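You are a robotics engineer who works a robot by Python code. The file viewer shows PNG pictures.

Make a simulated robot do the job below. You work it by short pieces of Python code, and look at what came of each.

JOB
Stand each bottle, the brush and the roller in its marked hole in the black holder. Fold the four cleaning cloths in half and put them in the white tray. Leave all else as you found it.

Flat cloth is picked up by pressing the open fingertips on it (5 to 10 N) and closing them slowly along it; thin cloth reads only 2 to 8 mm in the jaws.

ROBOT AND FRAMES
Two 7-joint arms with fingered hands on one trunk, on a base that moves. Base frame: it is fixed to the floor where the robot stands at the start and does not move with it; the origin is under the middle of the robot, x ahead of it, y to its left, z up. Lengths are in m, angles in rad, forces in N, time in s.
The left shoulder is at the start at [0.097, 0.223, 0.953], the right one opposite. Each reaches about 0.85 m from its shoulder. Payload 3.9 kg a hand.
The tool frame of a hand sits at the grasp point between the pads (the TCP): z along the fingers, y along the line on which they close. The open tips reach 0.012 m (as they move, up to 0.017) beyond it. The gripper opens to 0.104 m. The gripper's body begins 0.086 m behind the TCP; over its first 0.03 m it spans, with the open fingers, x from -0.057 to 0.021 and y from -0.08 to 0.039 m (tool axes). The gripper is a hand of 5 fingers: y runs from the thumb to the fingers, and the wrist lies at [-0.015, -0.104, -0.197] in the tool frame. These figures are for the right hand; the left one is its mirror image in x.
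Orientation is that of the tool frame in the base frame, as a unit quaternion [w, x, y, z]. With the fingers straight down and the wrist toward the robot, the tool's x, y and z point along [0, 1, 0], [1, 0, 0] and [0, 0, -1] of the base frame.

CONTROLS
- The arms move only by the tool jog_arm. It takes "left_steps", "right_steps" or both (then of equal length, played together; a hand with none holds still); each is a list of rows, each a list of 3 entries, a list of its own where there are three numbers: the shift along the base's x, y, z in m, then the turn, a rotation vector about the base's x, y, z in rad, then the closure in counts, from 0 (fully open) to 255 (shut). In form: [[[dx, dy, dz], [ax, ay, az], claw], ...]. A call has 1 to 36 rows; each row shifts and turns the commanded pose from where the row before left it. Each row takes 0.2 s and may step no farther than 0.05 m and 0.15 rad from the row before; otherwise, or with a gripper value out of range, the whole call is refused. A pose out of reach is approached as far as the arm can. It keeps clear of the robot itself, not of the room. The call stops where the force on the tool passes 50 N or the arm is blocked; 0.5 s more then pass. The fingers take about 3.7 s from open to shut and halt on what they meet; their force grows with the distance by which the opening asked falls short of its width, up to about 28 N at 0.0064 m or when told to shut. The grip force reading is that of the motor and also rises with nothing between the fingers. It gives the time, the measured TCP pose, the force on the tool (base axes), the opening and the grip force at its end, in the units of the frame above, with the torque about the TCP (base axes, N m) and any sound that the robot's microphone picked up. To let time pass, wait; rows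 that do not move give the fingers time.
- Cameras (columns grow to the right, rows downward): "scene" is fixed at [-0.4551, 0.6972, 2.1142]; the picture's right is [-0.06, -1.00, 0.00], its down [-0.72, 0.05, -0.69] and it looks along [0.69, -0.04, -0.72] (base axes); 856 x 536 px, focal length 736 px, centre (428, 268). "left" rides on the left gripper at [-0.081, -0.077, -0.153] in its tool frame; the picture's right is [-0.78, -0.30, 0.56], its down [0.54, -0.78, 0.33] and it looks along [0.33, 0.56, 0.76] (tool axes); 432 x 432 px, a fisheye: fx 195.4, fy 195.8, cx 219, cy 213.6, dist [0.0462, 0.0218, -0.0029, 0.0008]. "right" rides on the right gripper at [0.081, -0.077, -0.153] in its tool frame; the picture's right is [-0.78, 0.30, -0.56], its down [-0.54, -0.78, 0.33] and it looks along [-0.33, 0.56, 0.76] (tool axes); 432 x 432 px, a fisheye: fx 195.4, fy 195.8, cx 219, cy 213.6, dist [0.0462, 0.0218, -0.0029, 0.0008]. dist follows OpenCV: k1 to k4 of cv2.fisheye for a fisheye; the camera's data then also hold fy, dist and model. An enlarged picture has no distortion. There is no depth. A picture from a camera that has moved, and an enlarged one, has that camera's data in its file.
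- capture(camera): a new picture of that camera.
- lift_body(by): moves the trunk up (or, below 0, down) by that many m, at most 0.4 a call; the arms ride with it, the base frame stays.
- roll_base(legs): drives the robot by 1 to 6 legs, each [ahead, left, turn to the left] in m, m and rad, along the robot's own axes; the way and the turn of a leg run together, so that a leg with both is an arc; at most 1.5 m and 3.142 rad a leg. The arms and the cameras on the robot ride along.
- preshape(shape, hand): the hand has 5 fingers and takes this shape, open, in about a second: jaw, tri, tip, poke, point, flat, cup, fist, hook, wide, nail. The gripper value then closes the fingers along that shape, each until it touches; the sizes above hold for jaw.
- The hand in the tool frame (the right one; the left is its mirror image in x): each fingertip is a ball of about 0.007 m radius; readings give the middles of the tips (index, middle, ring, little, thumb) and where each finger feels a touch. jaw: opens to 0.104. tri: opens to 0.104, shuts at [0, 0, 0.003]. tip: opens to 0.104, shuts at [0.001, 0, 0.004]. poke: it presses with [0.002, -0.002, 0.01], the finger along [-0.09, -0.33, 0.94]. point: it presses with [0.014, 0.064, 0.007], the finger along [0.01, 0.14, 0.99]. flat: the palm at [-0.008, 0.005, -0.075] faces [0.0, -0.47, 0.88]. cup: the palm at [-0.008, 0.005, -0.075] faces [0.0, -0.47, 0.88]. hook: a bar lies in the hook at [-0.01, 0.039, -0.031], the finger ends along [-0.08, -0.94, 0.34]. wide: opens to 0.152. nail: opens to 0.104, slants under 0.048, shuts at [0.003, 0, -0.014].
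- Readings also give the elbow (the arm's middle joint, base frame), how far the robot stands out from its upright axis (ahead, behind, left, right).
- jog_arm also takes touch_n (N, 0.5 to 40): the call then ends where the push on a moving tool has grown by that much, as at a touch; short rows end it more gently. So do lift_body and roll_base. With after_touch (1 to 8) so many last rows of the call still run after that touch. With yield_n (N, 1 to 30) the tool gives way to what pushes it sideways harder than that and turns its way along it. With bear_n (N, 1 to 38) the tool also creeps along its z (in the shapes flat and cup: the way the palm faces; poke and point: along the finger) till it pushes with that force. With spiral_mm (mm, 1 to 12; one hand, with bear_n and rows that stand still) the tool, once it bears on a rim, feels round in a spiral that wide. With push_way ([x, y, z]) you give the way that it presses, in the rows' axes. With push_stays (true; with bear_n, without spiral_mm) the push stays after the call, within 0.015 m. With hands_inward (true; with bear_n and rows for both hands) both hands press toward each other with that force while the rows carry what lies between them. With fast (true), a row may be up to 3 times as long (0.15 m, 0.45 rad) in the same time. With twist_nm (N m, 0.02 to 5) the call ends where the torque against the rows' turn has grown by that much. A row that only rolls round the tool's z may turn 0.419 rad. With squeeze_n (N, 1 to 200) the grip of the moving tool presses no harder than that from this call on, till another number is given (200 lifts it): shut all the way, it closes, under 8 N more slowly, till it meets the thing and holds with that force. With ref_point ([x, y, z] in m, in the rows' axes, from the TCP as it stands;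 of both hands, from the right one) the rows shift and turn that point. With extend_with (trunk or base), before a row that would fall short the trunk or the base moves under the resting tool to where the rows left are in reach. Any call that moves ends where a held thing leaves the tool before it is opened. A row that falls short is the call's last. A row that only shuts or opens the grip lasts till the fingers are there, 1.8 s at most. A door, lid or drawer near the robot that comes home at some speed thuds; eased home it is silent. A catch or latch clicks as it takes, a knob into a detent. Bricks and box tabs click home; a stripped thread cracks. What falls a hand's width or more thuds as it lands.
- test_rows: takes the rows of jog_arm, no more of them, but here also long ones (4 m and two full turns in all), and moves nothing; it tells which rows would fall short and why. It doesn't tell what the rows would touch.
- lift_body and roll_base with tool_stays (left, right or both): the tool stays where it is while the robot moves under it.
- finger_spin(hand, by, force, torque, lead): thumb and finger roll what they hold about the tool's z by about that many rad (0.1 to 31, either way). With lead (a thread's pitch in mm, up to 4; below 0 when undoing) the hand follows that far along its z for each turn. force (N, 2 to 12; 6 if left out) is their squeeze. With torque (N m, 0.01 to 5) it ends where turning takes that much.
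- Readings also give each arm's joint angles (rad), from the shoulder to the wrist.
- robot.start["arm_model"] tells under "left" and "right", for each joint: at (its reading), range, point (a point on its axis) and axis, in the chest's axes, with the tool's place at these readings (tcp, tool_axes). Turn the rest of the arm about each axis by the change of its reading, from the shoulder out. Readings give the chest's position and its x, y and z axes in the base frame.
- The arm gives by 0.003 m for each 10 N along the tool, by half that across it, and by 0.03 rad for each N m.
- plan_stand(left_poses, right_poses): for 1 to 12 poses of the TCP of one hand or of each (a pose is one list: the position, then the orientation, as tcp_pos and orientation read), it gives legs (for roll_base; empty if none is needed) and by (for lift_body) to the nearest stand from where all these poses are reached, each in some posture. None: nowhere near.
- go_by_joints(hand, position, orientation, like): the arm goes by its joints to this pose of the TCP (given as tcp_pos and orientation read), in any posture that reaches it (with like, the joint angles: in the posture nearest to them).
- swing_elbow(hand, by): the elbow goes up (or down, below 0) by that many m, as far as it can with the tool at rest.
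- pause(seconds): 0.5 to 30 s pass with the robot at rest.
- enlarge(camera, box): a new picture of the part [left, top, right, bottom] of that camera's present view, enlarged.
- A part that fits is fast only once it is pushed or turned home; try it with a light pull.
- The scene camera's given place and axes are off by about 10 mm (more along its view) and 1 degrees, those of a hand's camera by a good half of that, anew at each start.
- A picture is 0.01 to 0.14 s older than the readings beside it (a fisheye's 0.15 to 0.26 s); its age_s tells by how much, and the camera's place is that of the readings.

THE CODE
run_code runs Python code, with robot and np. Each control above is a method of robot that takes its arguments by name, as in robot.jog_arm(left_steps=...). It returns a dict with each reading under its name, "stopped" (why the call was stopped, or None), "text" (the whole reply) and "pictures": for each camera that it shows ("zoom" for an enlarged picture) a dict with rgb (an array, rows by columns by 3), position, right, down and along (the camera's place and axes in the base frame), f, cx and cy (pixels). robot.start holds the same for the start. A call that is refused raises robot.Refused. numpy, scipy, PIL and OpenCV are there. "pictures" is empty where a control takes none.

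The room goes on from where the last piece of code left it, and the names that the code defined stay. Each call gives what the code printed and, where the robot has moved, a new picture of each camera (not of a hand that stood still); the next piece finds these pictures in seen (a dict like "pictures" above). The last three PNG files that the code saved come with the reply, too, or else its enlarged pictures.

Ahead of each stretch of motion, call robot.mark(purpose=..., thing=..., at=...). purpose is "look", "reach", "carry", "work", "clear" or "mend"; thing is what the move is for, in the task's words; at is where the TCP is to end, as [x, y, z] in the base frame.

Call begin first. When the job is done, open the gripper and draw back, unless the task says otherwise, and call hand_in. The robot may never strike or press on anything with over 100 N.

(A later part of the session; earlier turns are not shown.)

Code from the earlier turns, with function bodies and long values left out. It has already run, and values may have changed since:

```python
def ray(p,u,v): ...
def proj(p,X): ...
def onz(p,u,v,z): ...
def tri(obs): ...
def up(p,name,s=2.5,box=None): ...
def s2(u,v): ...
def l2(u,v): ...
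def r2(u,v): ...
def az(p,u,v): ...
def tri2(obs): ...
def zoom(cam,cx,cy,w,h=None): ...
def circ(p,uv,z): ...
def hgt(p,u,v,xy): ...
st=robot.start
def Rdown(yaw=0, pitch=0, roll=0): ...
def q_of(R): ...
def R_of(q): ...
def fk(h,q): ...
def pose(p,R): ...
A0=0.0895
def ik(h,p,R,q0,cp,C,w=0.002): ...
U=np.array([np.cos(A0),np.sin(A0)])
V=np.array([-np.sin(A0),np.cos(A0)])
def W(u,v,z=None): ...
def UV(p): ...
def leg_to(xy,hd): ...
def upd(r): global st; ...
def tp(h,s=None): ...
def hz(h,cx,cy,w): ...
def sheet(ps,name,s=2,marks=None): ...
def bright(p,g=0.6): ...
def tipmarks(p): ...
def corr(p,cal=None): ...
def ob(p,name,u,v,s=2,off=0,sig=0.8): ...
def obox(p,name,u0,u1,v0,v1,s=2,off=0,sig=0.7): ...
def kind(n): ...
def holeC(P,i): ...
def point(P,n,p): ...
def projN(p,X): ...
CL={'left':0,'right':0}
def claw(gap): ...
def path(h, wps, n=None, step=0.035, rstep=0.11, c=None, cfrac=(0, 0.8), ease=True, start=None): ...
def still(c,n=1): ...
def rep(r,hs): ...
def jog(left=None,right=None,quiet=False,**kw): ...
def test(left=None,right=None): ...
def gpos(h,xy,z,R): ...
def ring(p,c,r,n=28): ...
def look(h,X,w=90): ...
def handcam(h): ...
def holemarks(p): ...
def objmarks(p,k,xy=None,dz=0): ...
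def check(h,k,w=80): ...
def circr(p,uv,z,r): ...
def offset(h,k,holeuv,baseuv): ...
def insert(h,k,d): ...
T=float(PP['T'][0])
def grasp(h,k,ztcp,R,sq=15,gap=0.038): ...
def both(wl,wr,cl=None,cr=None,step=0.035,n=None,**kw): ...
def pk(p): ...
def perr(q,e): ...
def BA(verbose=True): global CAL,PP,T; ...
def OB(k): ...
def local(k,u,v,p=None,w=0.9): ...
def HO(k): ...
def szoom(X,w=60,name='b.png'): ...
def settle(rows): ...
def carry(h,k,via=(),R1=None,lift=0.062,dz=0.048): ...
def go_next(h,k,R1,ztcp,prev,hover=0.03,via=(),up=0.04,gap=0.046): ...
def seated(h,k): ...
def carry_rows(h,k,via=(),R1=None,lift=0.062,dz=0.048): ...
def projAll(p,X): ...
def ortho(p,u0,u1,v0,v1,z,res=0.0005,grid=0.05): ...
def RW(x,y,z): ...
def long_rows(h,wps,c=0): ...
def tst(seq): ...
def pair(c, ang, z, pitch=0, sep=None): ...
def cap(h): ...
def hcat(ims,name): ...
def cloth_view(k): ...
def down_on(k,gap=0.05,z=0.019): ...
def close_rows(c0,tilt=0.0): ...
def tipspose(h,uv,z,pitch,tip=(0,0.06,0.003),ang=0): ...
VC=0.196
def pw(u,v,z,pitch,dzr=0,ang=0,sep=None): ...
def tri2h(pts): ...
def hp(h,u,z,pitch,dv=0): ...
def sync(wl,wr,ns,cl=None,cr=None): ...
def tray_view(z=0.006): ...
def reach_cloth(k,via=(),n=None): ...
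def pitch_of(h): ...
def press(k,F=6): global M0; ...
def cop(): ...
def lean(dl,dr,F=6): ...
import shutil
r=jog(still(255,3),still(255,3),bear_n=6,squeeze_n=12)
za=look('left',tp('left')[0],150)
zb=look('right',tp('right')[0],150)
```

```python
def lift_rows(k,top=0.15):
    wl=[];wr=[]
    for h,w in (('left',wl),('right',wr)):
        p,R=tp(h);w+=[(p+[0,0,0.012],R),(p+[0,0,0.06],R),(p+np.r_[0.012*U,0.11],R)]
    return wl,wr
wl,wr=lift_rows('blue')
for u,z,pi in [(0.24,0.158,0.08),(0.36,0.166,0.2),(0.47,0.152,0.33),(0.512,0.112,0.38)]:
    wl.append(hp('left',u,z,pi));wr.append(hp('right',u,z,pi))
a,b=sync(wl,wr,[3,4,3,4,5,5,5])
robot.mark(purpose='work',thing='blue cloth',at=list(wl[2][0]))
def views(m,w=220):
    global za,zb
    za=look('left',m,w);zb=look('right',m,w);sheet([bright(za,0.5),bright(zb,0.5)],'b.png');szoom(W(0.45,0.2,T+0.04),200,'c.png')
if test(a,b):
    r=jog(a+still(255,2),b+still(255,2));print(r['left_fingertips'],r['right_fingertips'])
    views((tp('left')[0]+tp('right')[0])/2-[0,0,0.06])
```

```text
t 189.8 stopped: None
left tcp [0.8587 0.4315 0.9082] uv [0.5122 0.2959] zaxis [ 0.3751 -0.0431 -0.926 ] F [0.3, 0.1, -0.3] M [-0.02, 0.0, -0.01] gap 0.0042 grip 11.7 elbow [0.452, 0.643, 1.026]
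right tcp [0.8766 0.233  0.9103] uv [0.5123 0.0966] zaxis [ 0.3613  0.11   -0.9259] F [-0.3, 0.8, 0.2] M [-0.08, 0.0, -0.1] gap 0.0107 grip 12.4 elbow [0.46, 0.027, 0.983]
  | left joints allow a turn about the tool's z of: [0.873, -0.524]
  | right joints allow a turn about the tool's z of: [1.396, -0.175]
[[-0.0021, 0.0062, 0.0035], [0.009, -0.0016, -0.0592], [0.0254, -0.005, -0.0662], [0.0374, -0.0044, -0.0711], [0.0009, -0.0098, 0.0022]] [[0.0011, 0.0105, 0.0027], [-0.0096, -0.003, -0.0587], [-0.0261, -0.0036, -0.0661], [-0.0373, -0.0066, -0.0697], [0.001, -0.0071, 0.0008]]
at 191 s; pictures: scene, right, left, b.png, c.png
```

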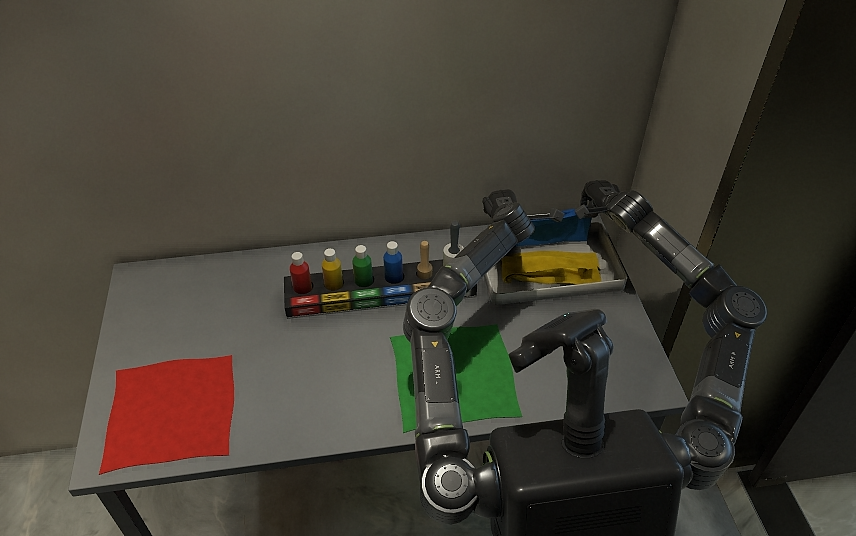

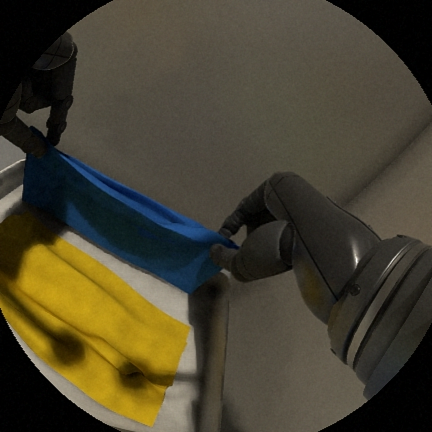

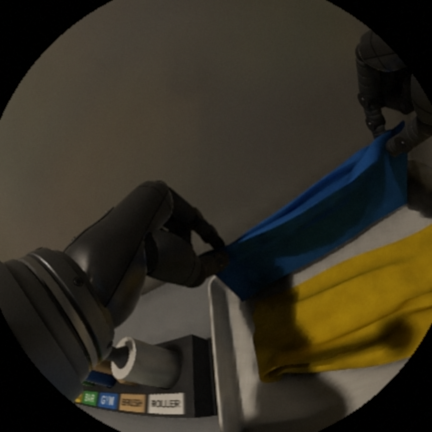

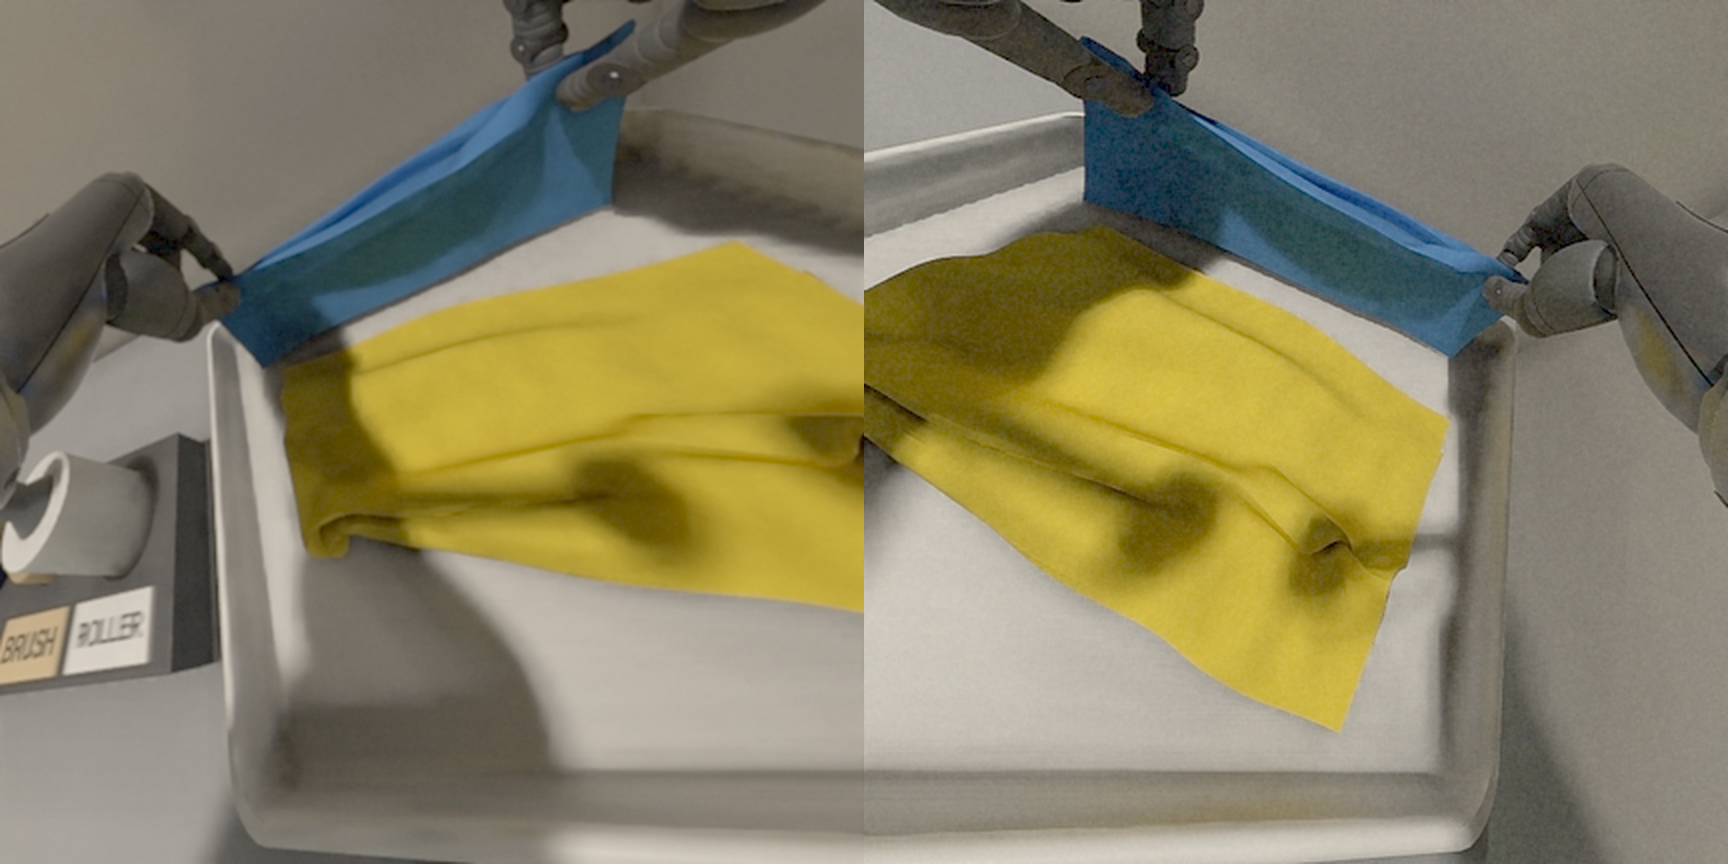

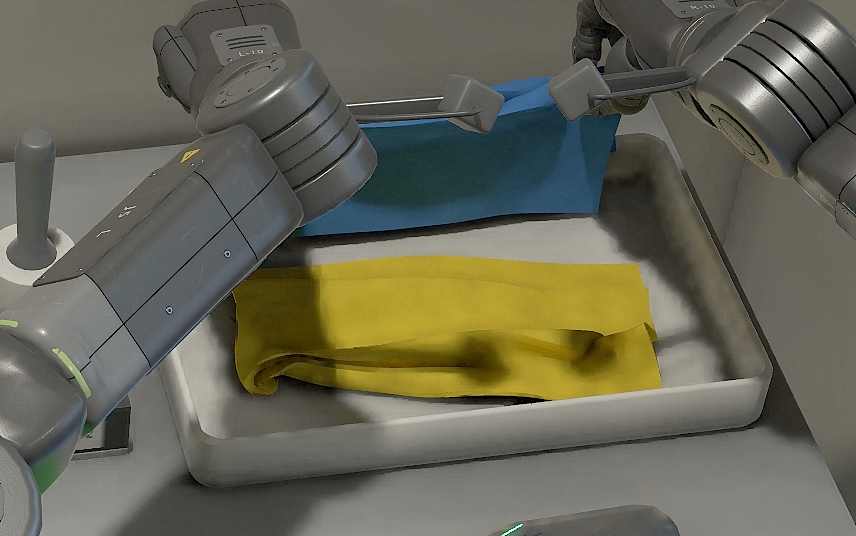

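```python
tri2h([('NL',(265,367),(1085,203)),('NR',(611,204),(1450,358))])
def lay(k,hl,hr,zend=(0.029,0.028),uend=0.418):
    # hl,hr: TCP heights at which the lower edge touches
    ws=[]
    for h,z0,ze in (('left',hl,zend[0]),('right',hr,zend[1])):
        u0=UV(tp(h)[0])[0]
        ws.append([hp(h,u0,z0-0.002,0.38),hp(h,u0-0.016,z0-0.009,0.35),hp(h,u0+0.45*(uend-u0),z0+0.40*(ze-z0),0.27),hp(h,u0+0.75*(uend-u0),z0+0.75*(ze-z0),0.15),hp(h,uend,ze,0.05)])
    a,b=sync(ws[0],ws[1],[2,2,3,4,4])
    robot.mark(purpose='carry',thing=k+' cloth',at=list(ws[0][-1][0]))
    if test(a,b):
        jog(a+still(255,2),b+still(255,2));views((tp('left')[0]+tp('right')[0])/2+np.r_[0.03*U,0],230);tray_view(0.01)
```

```text
NL [0.5029 0.3235 0.011 ] [0.0007, 0.0007]
NR [0.5056 0.0794 0.0148] [0.0006, 0.0006]
at 191 s; pictures: none, as the robot has not moved
```

```python
lay('blue',0.101,0.099,uend=0.408)
```

```text
t 194.6 stopped: None
left tcp [0.7551 0.4224 0.8284] uv [0.4082 0.2961] zaxis [ 0.0514 -0.0798 -0.9955] F [0.3, -0.2, 0.6] M [0.01, 0.03, 0.02] gap 0.0042 grip 11.9 elbow [0.45, 0.684, 1.011]
right tcp [0.7726 0.2229 0.8264] uv [0.4078 0.0958] zaxis [ 0.0396  0.0909 -0.9951] F [-0.3, 0.9, 0.5] M [-0.1, -0.03, -0.09] gap 0.011 grip 12.0 elbow [0.433, -0.016, 0.97]
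  | left joints allow a turn about the tool's z of: [1.571, -1.047]
  | right joints allow a turn about the tool's z of: [1.92, -0.349]
at 195 s; pictures: scene, right, left, b.png, c.png, a.png
```

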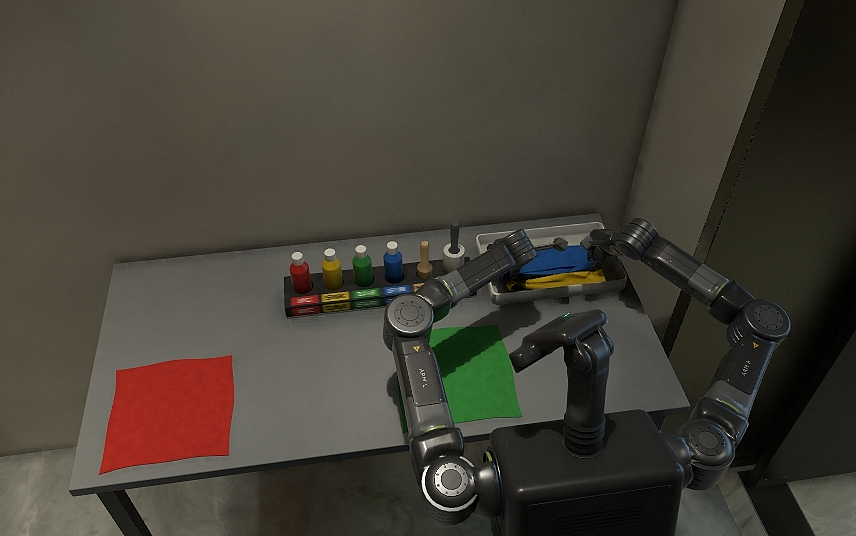

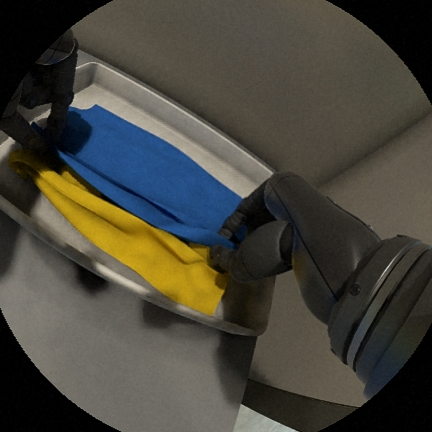

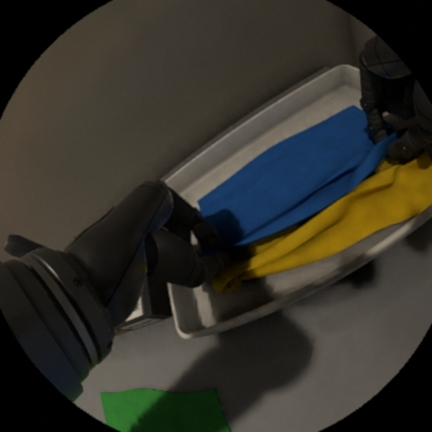

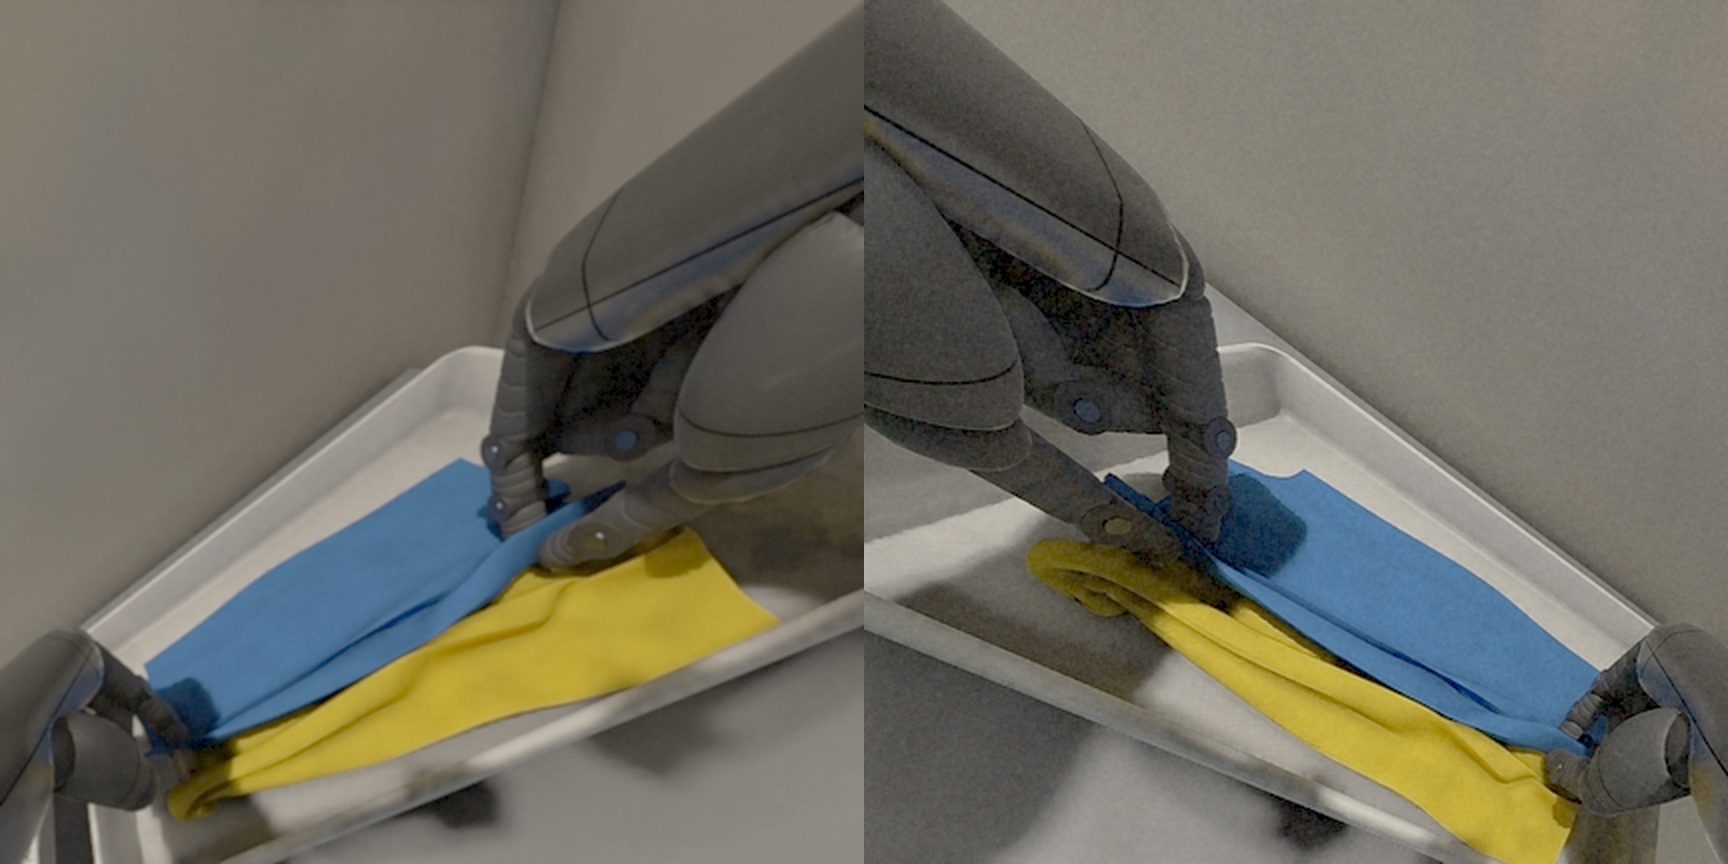

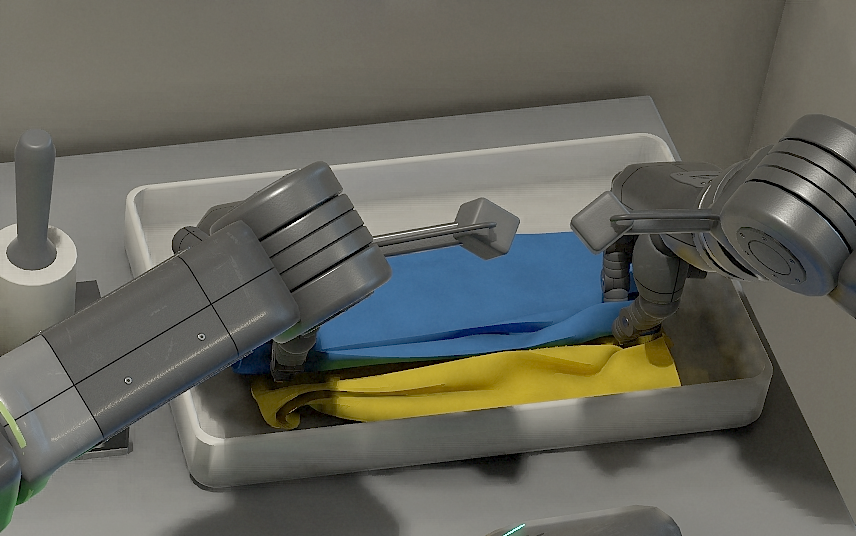

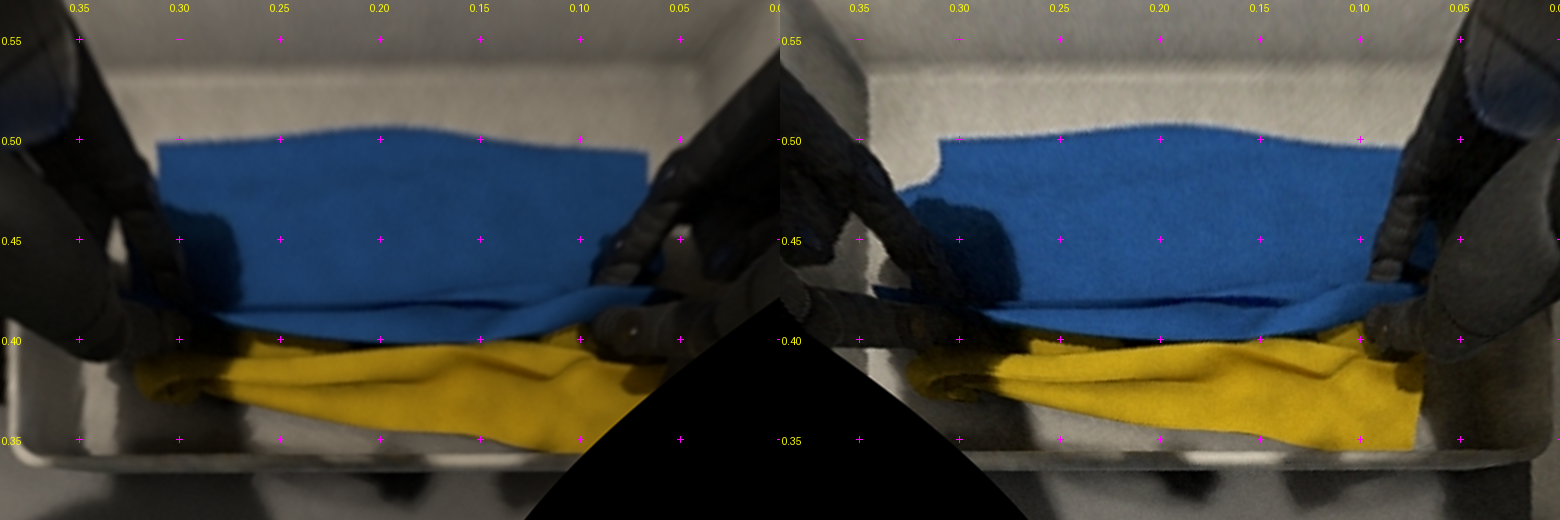

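```python
def release(k,top=0.10):
    co=claw(0.024);ws=[]
    for h in ('left','right'):
        q=UV(tp(h)[0]);u,z=q[0],q[2]-T
        ws.append([hp(h,u-0.017,z+0.005,0.02),hp(h,u-0.034,z+0.016,0.0),hp(h,u-0.052,top,0.0)])
    robot.mark(purpose='clear',thing=k+' cloth',at=list(ws[0][-1][0]))
    jog(still(co,1),still(co,1),quiet=True)
    a,b=sync(ws[0],ws[1],[3,3,4])
    if test(a,b):
        jog(a+still(co,1),b+still(co,1));views(W(0.44,VC,T+0.01),200);tray_view(0.012)
release('blue')
```

```text
t 198.6 stopped: stopped in row 10 (left hand): the held thing left the tool; the commanded pose is now the measured one
left tcp [0.7059 0.4182 0.8814] uv [0.3588 0.2963] zaxis [ 0.016  -0.0743 -0.9971] F [0.1, 0.5, -0.2] M [-0.06, 0.0, -0.04] gap 0.021 grip 0.0 elbow [0.4399, 0.698, 1.045]
right tcp [0.7236 0.2185 0.8808] uv [0.3586 0.0958] zaxis [-0.0051  0.0775 -0.997 ] F [-0.6, 0.3, 0.1] M [-0.02, -0.06, -0.06] gap 0.0242 grip 0.1 elbow [0.418, -0.031, 0.993]
  | left joints allow a turn about the tool's z of: [1.92, -1.222]
  | right joints allow a turn about the tool's z of: [2.094, -0.349]
  | stopped in row 10 (left hand): the held thing left the tool; the commanded pose is now the measured one
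at 199 s; pictures: scene, right, left, b.png, c.png, a.png
```

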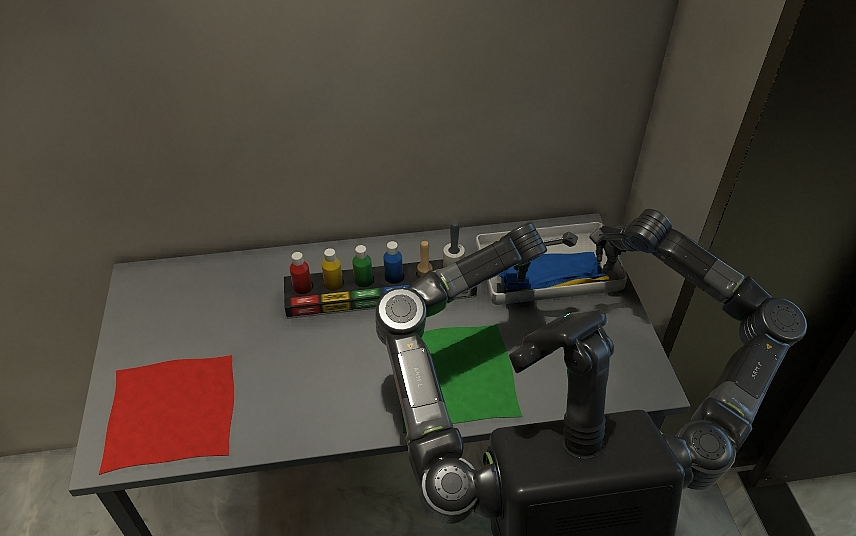

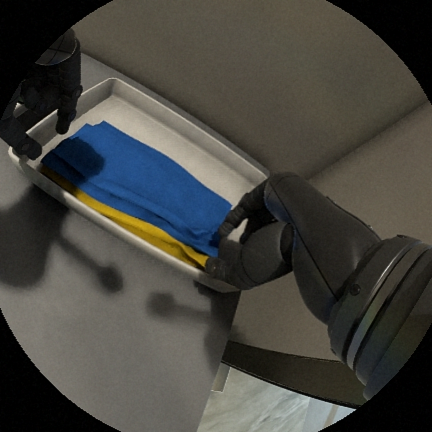

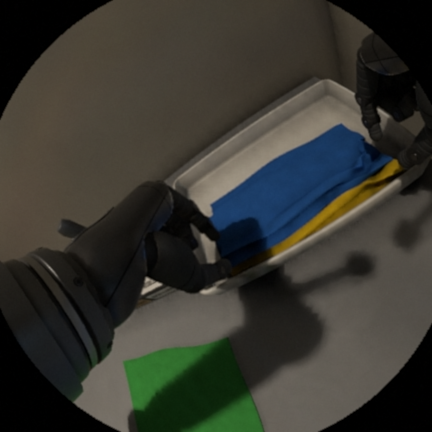

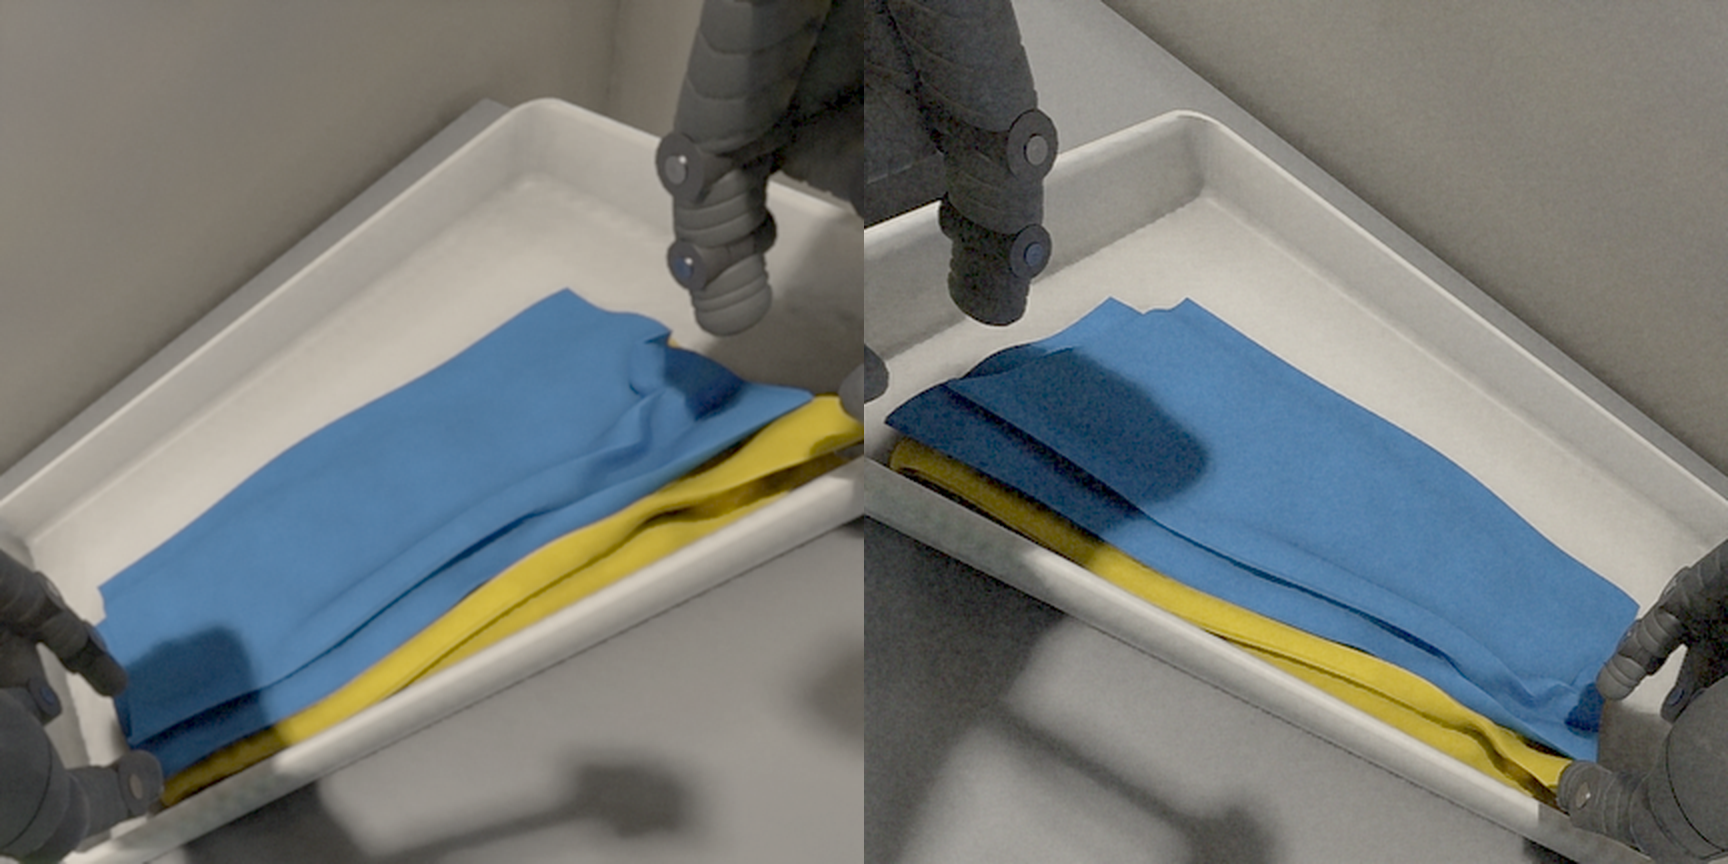

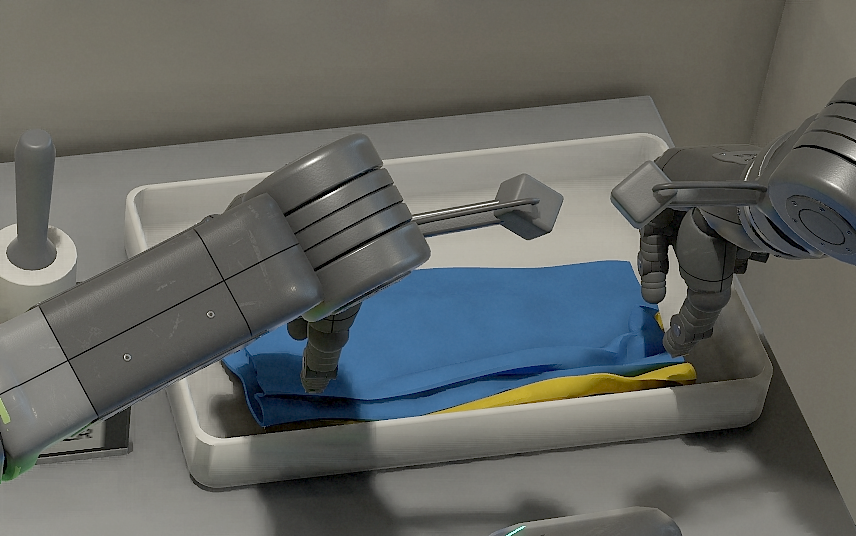

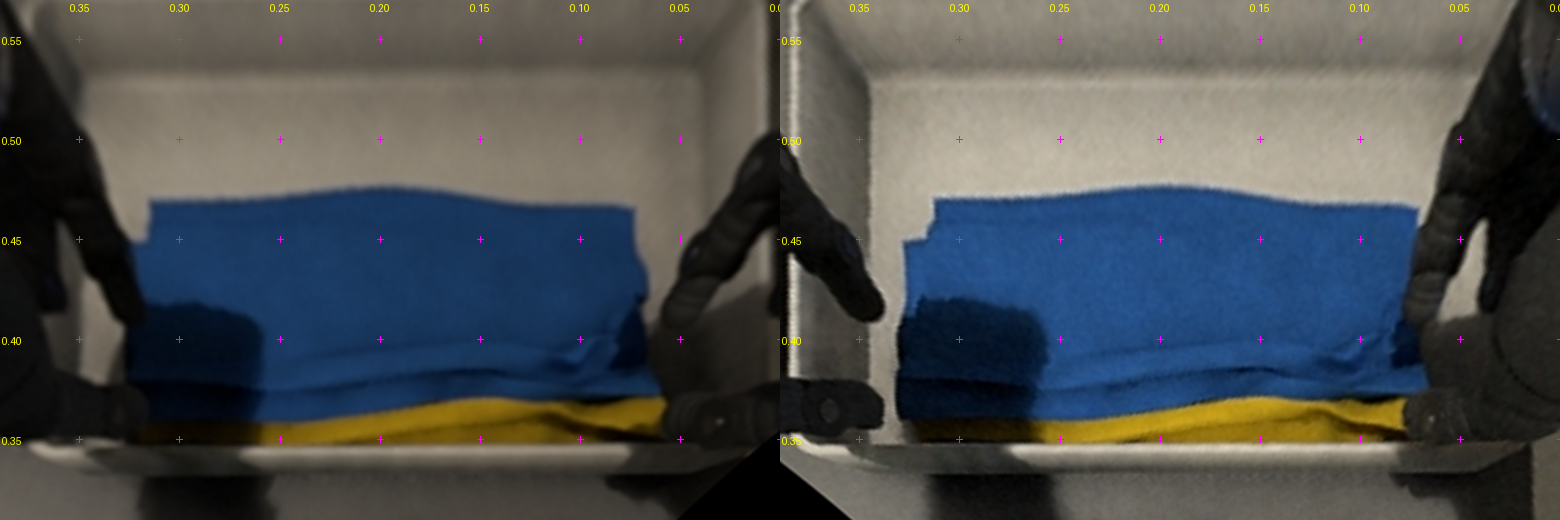

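```python
za=look('left',W(0.40,0.09,T+0.012),72);zb=look('right',W(0.40,0.31,T+0.012),72);sheet([bright(za,0.5),bright(zb,0.5)],'b.png')
za2=look('left',W(0.40,0.29,T+0.012),90);zb2=look('right',W(0.39,0.11,T+0.012),90);sheet([bright(za2,0.5),bright(zb2,0.5)],'a.png')
z=szoom(W(0.40,0.10,T+0.012),80,'c.png')
```

```text
at 199 s; pictures: b.png, a.png, c.png
```

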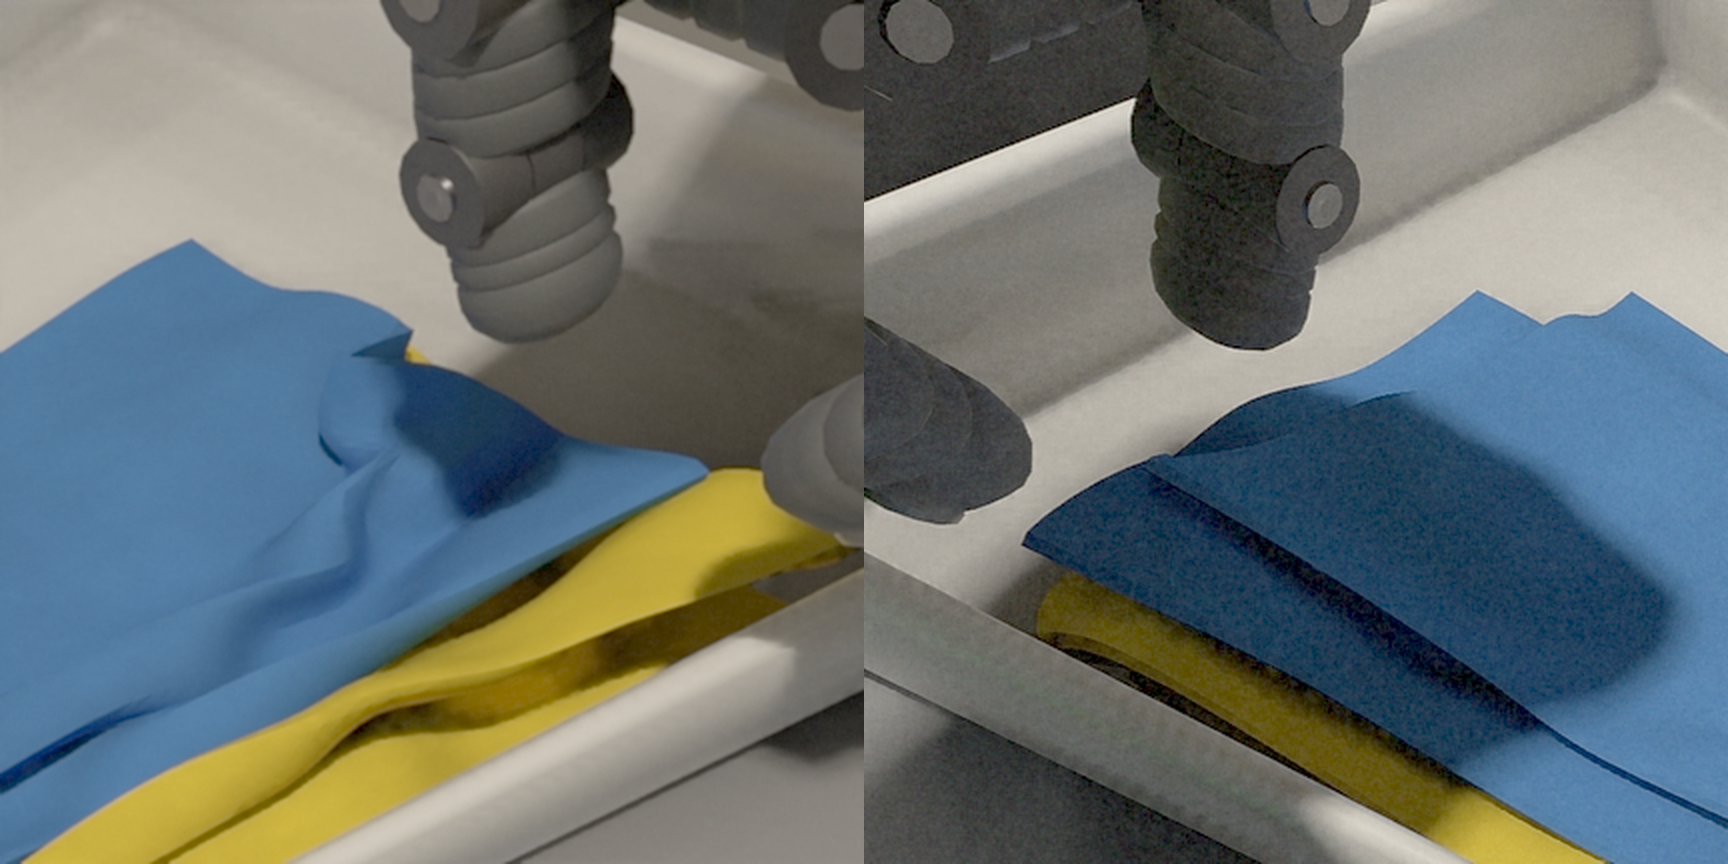

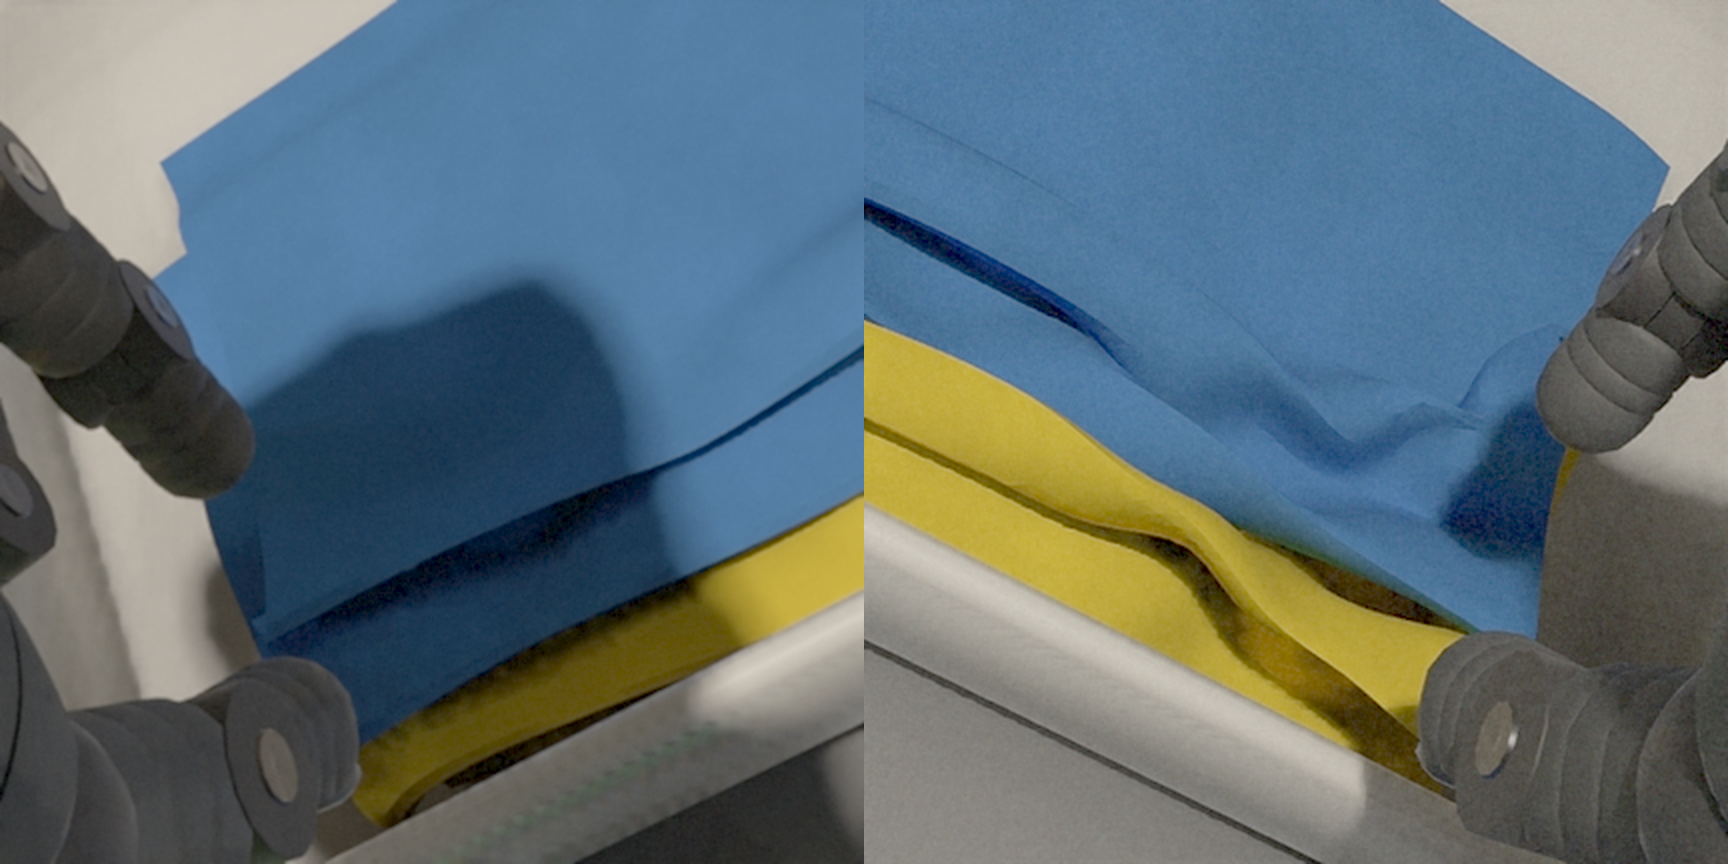

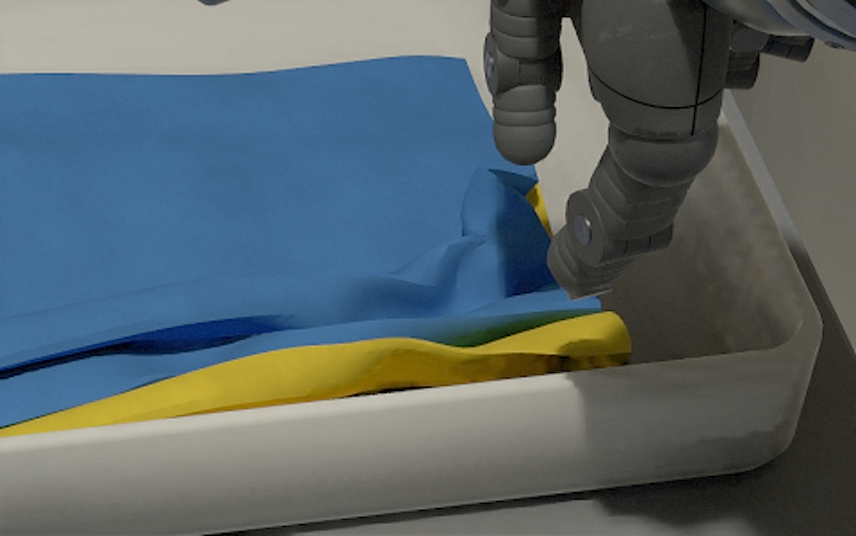

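```python
def hq(h,u,v,z,pitch,roll=0.14): return W(u,v,T+z),Rdown(A0,pitch,-roll if h=='left' else roll)
cc=claw(0.012)
wl=[hq('left',0.405,0.288,0.065,0.08),hq('left',0.424,0.286,0.031,0.12)];wr=[hq('right',0.40,0.105,0.065,0.08),hq('right',0.416,0.107,0.031,0.12)]
a,b=sync(wl,wr,[3,4],cl=[cc,cc],cr=[cc,cc])
dr=[[[float(x) for x in np.r_[0.005*U,0]],[0,0,0],cc] for _ in range(10)]
robot.mark(purpose='mend',thing='yellow cloth',at=list(W(0.474,0.286,T+0.024)))
if test(a+[[[0,0,-0.008],[0,0,0],cc]]+dr,b+[[[0,0,-0.008],[0,0,0],cc]]+dr):
    jog(a+still(cc,1),b+still(cc,1))
    r=jog(still(cc,5),still(cc,5),bear_n=4,push_way=[0,0,-1])
```

```text
t 201.3 stopped: None
left tcp [0.7731 0.413  0.8293] uv [0.4253 0.2851] zaxis [ 0.125  -0.1259 -0.9841] F [-0.1, 0.3, 0.2] M [-0.02, 0.0, 0.0] gap 0.0087 grip 0.1 elbow [0.452, 0.682, 1.005]
right tcp [0.7798 0.2349 0.8298] uv [0.416  0.1071] zaxis [ 0.1013  0.1474 -0.9839] F [-1.0, 0.4, 0.2] M [-0.05, -0.11, -0.09] gap 0.0107 grip 0.0 elbow [0.432, -0.017, 0.9619]
  | left joints allow a turn about the tool's z of: [1.571, -1.047]
  | right joints allow a turn about the tool's z of: [1.92, -0.349]
t 202.9 stopped: None
left tcp [0.7718 0.4131 0.8231] uv [0.424  0.2853] zaxis [ 0.125  -0.1261 -0.9841] F [-0.3, 0.0, 2.0] M [-0.04, 0.03, 0.0] gap 0.0112 grip 0.1 elbow [0.452, 0.683, 1.001]
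right tcp [0.7802 0.2347 0.8233] uv [0.4164 0.1069] zaxis [ 0.1013  0.1474 -0.9839] F [-1.0, 0.0, 3.4] M [-0.07, 0.04, -0.07] gap 0.0108 grip 0.0 elbow [0.432, -0.017, 0.959]
  | left joints allow a turn about the tool's z of: [1.571, -1.047]
  | right joints allow a turn about the tool's z of: [1.92, -0.349]
at 203 s; pictures: scene, right, left
```

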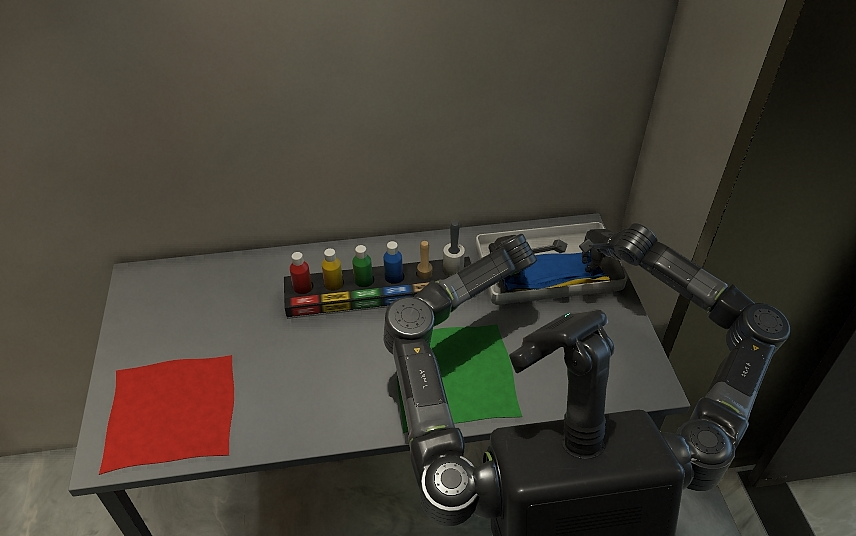

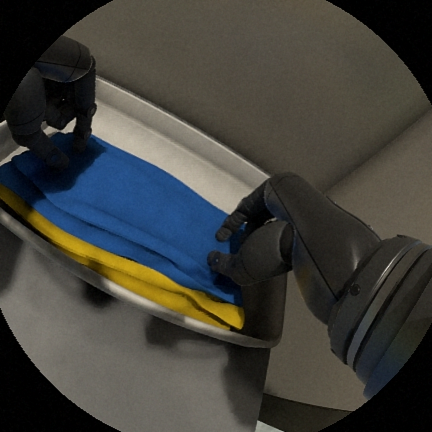

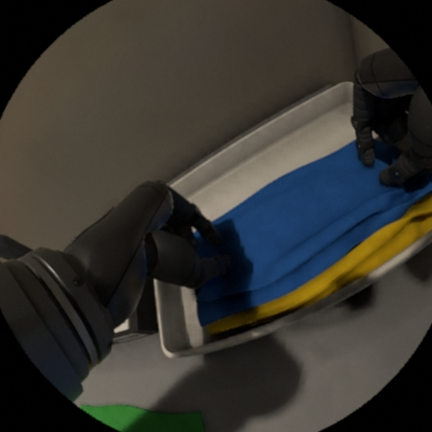

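```python
r=jog(dr[:5]+still(cc,1),dr[:5]+still(cc,1),bear_n=3,push_way=[0,0,-1])
views(W(0.43,VC,T+0.01),240);tray_view(0.012)
```

```text
t 204.6 stopped: None
left tcp [0.7972 0.4153 0.8232] uv [0.4495 0.2853] zaxis [ 0.1251 -0.1289 -0.9837] F [-1.4, -0.1, 6.1] M [-0.02, 0.12, 0.01] gap 0.0117 grip 0.0 elbow [0.455, 0.666, 0.995]
right tcp [0.8051 0.237  0.8232] uv [0.4414 0.107 ] zaxis [ 0.0985  0.1473 -0.9842] F [-1.3, 0.5, 3.0] M [-0.07, 0.01, -0.07] gap 0.0122 grip 0.2 elbow [0.445, -0.0, 0.959]
  | left joints allow a turn about the tool's z of: [1.222, -0.873]
  | right joints allow a turn about the tool's z of: [1.745, -0.349]
at 205 s; pictures: scene, right, left, b.png, c.png, a.png
```

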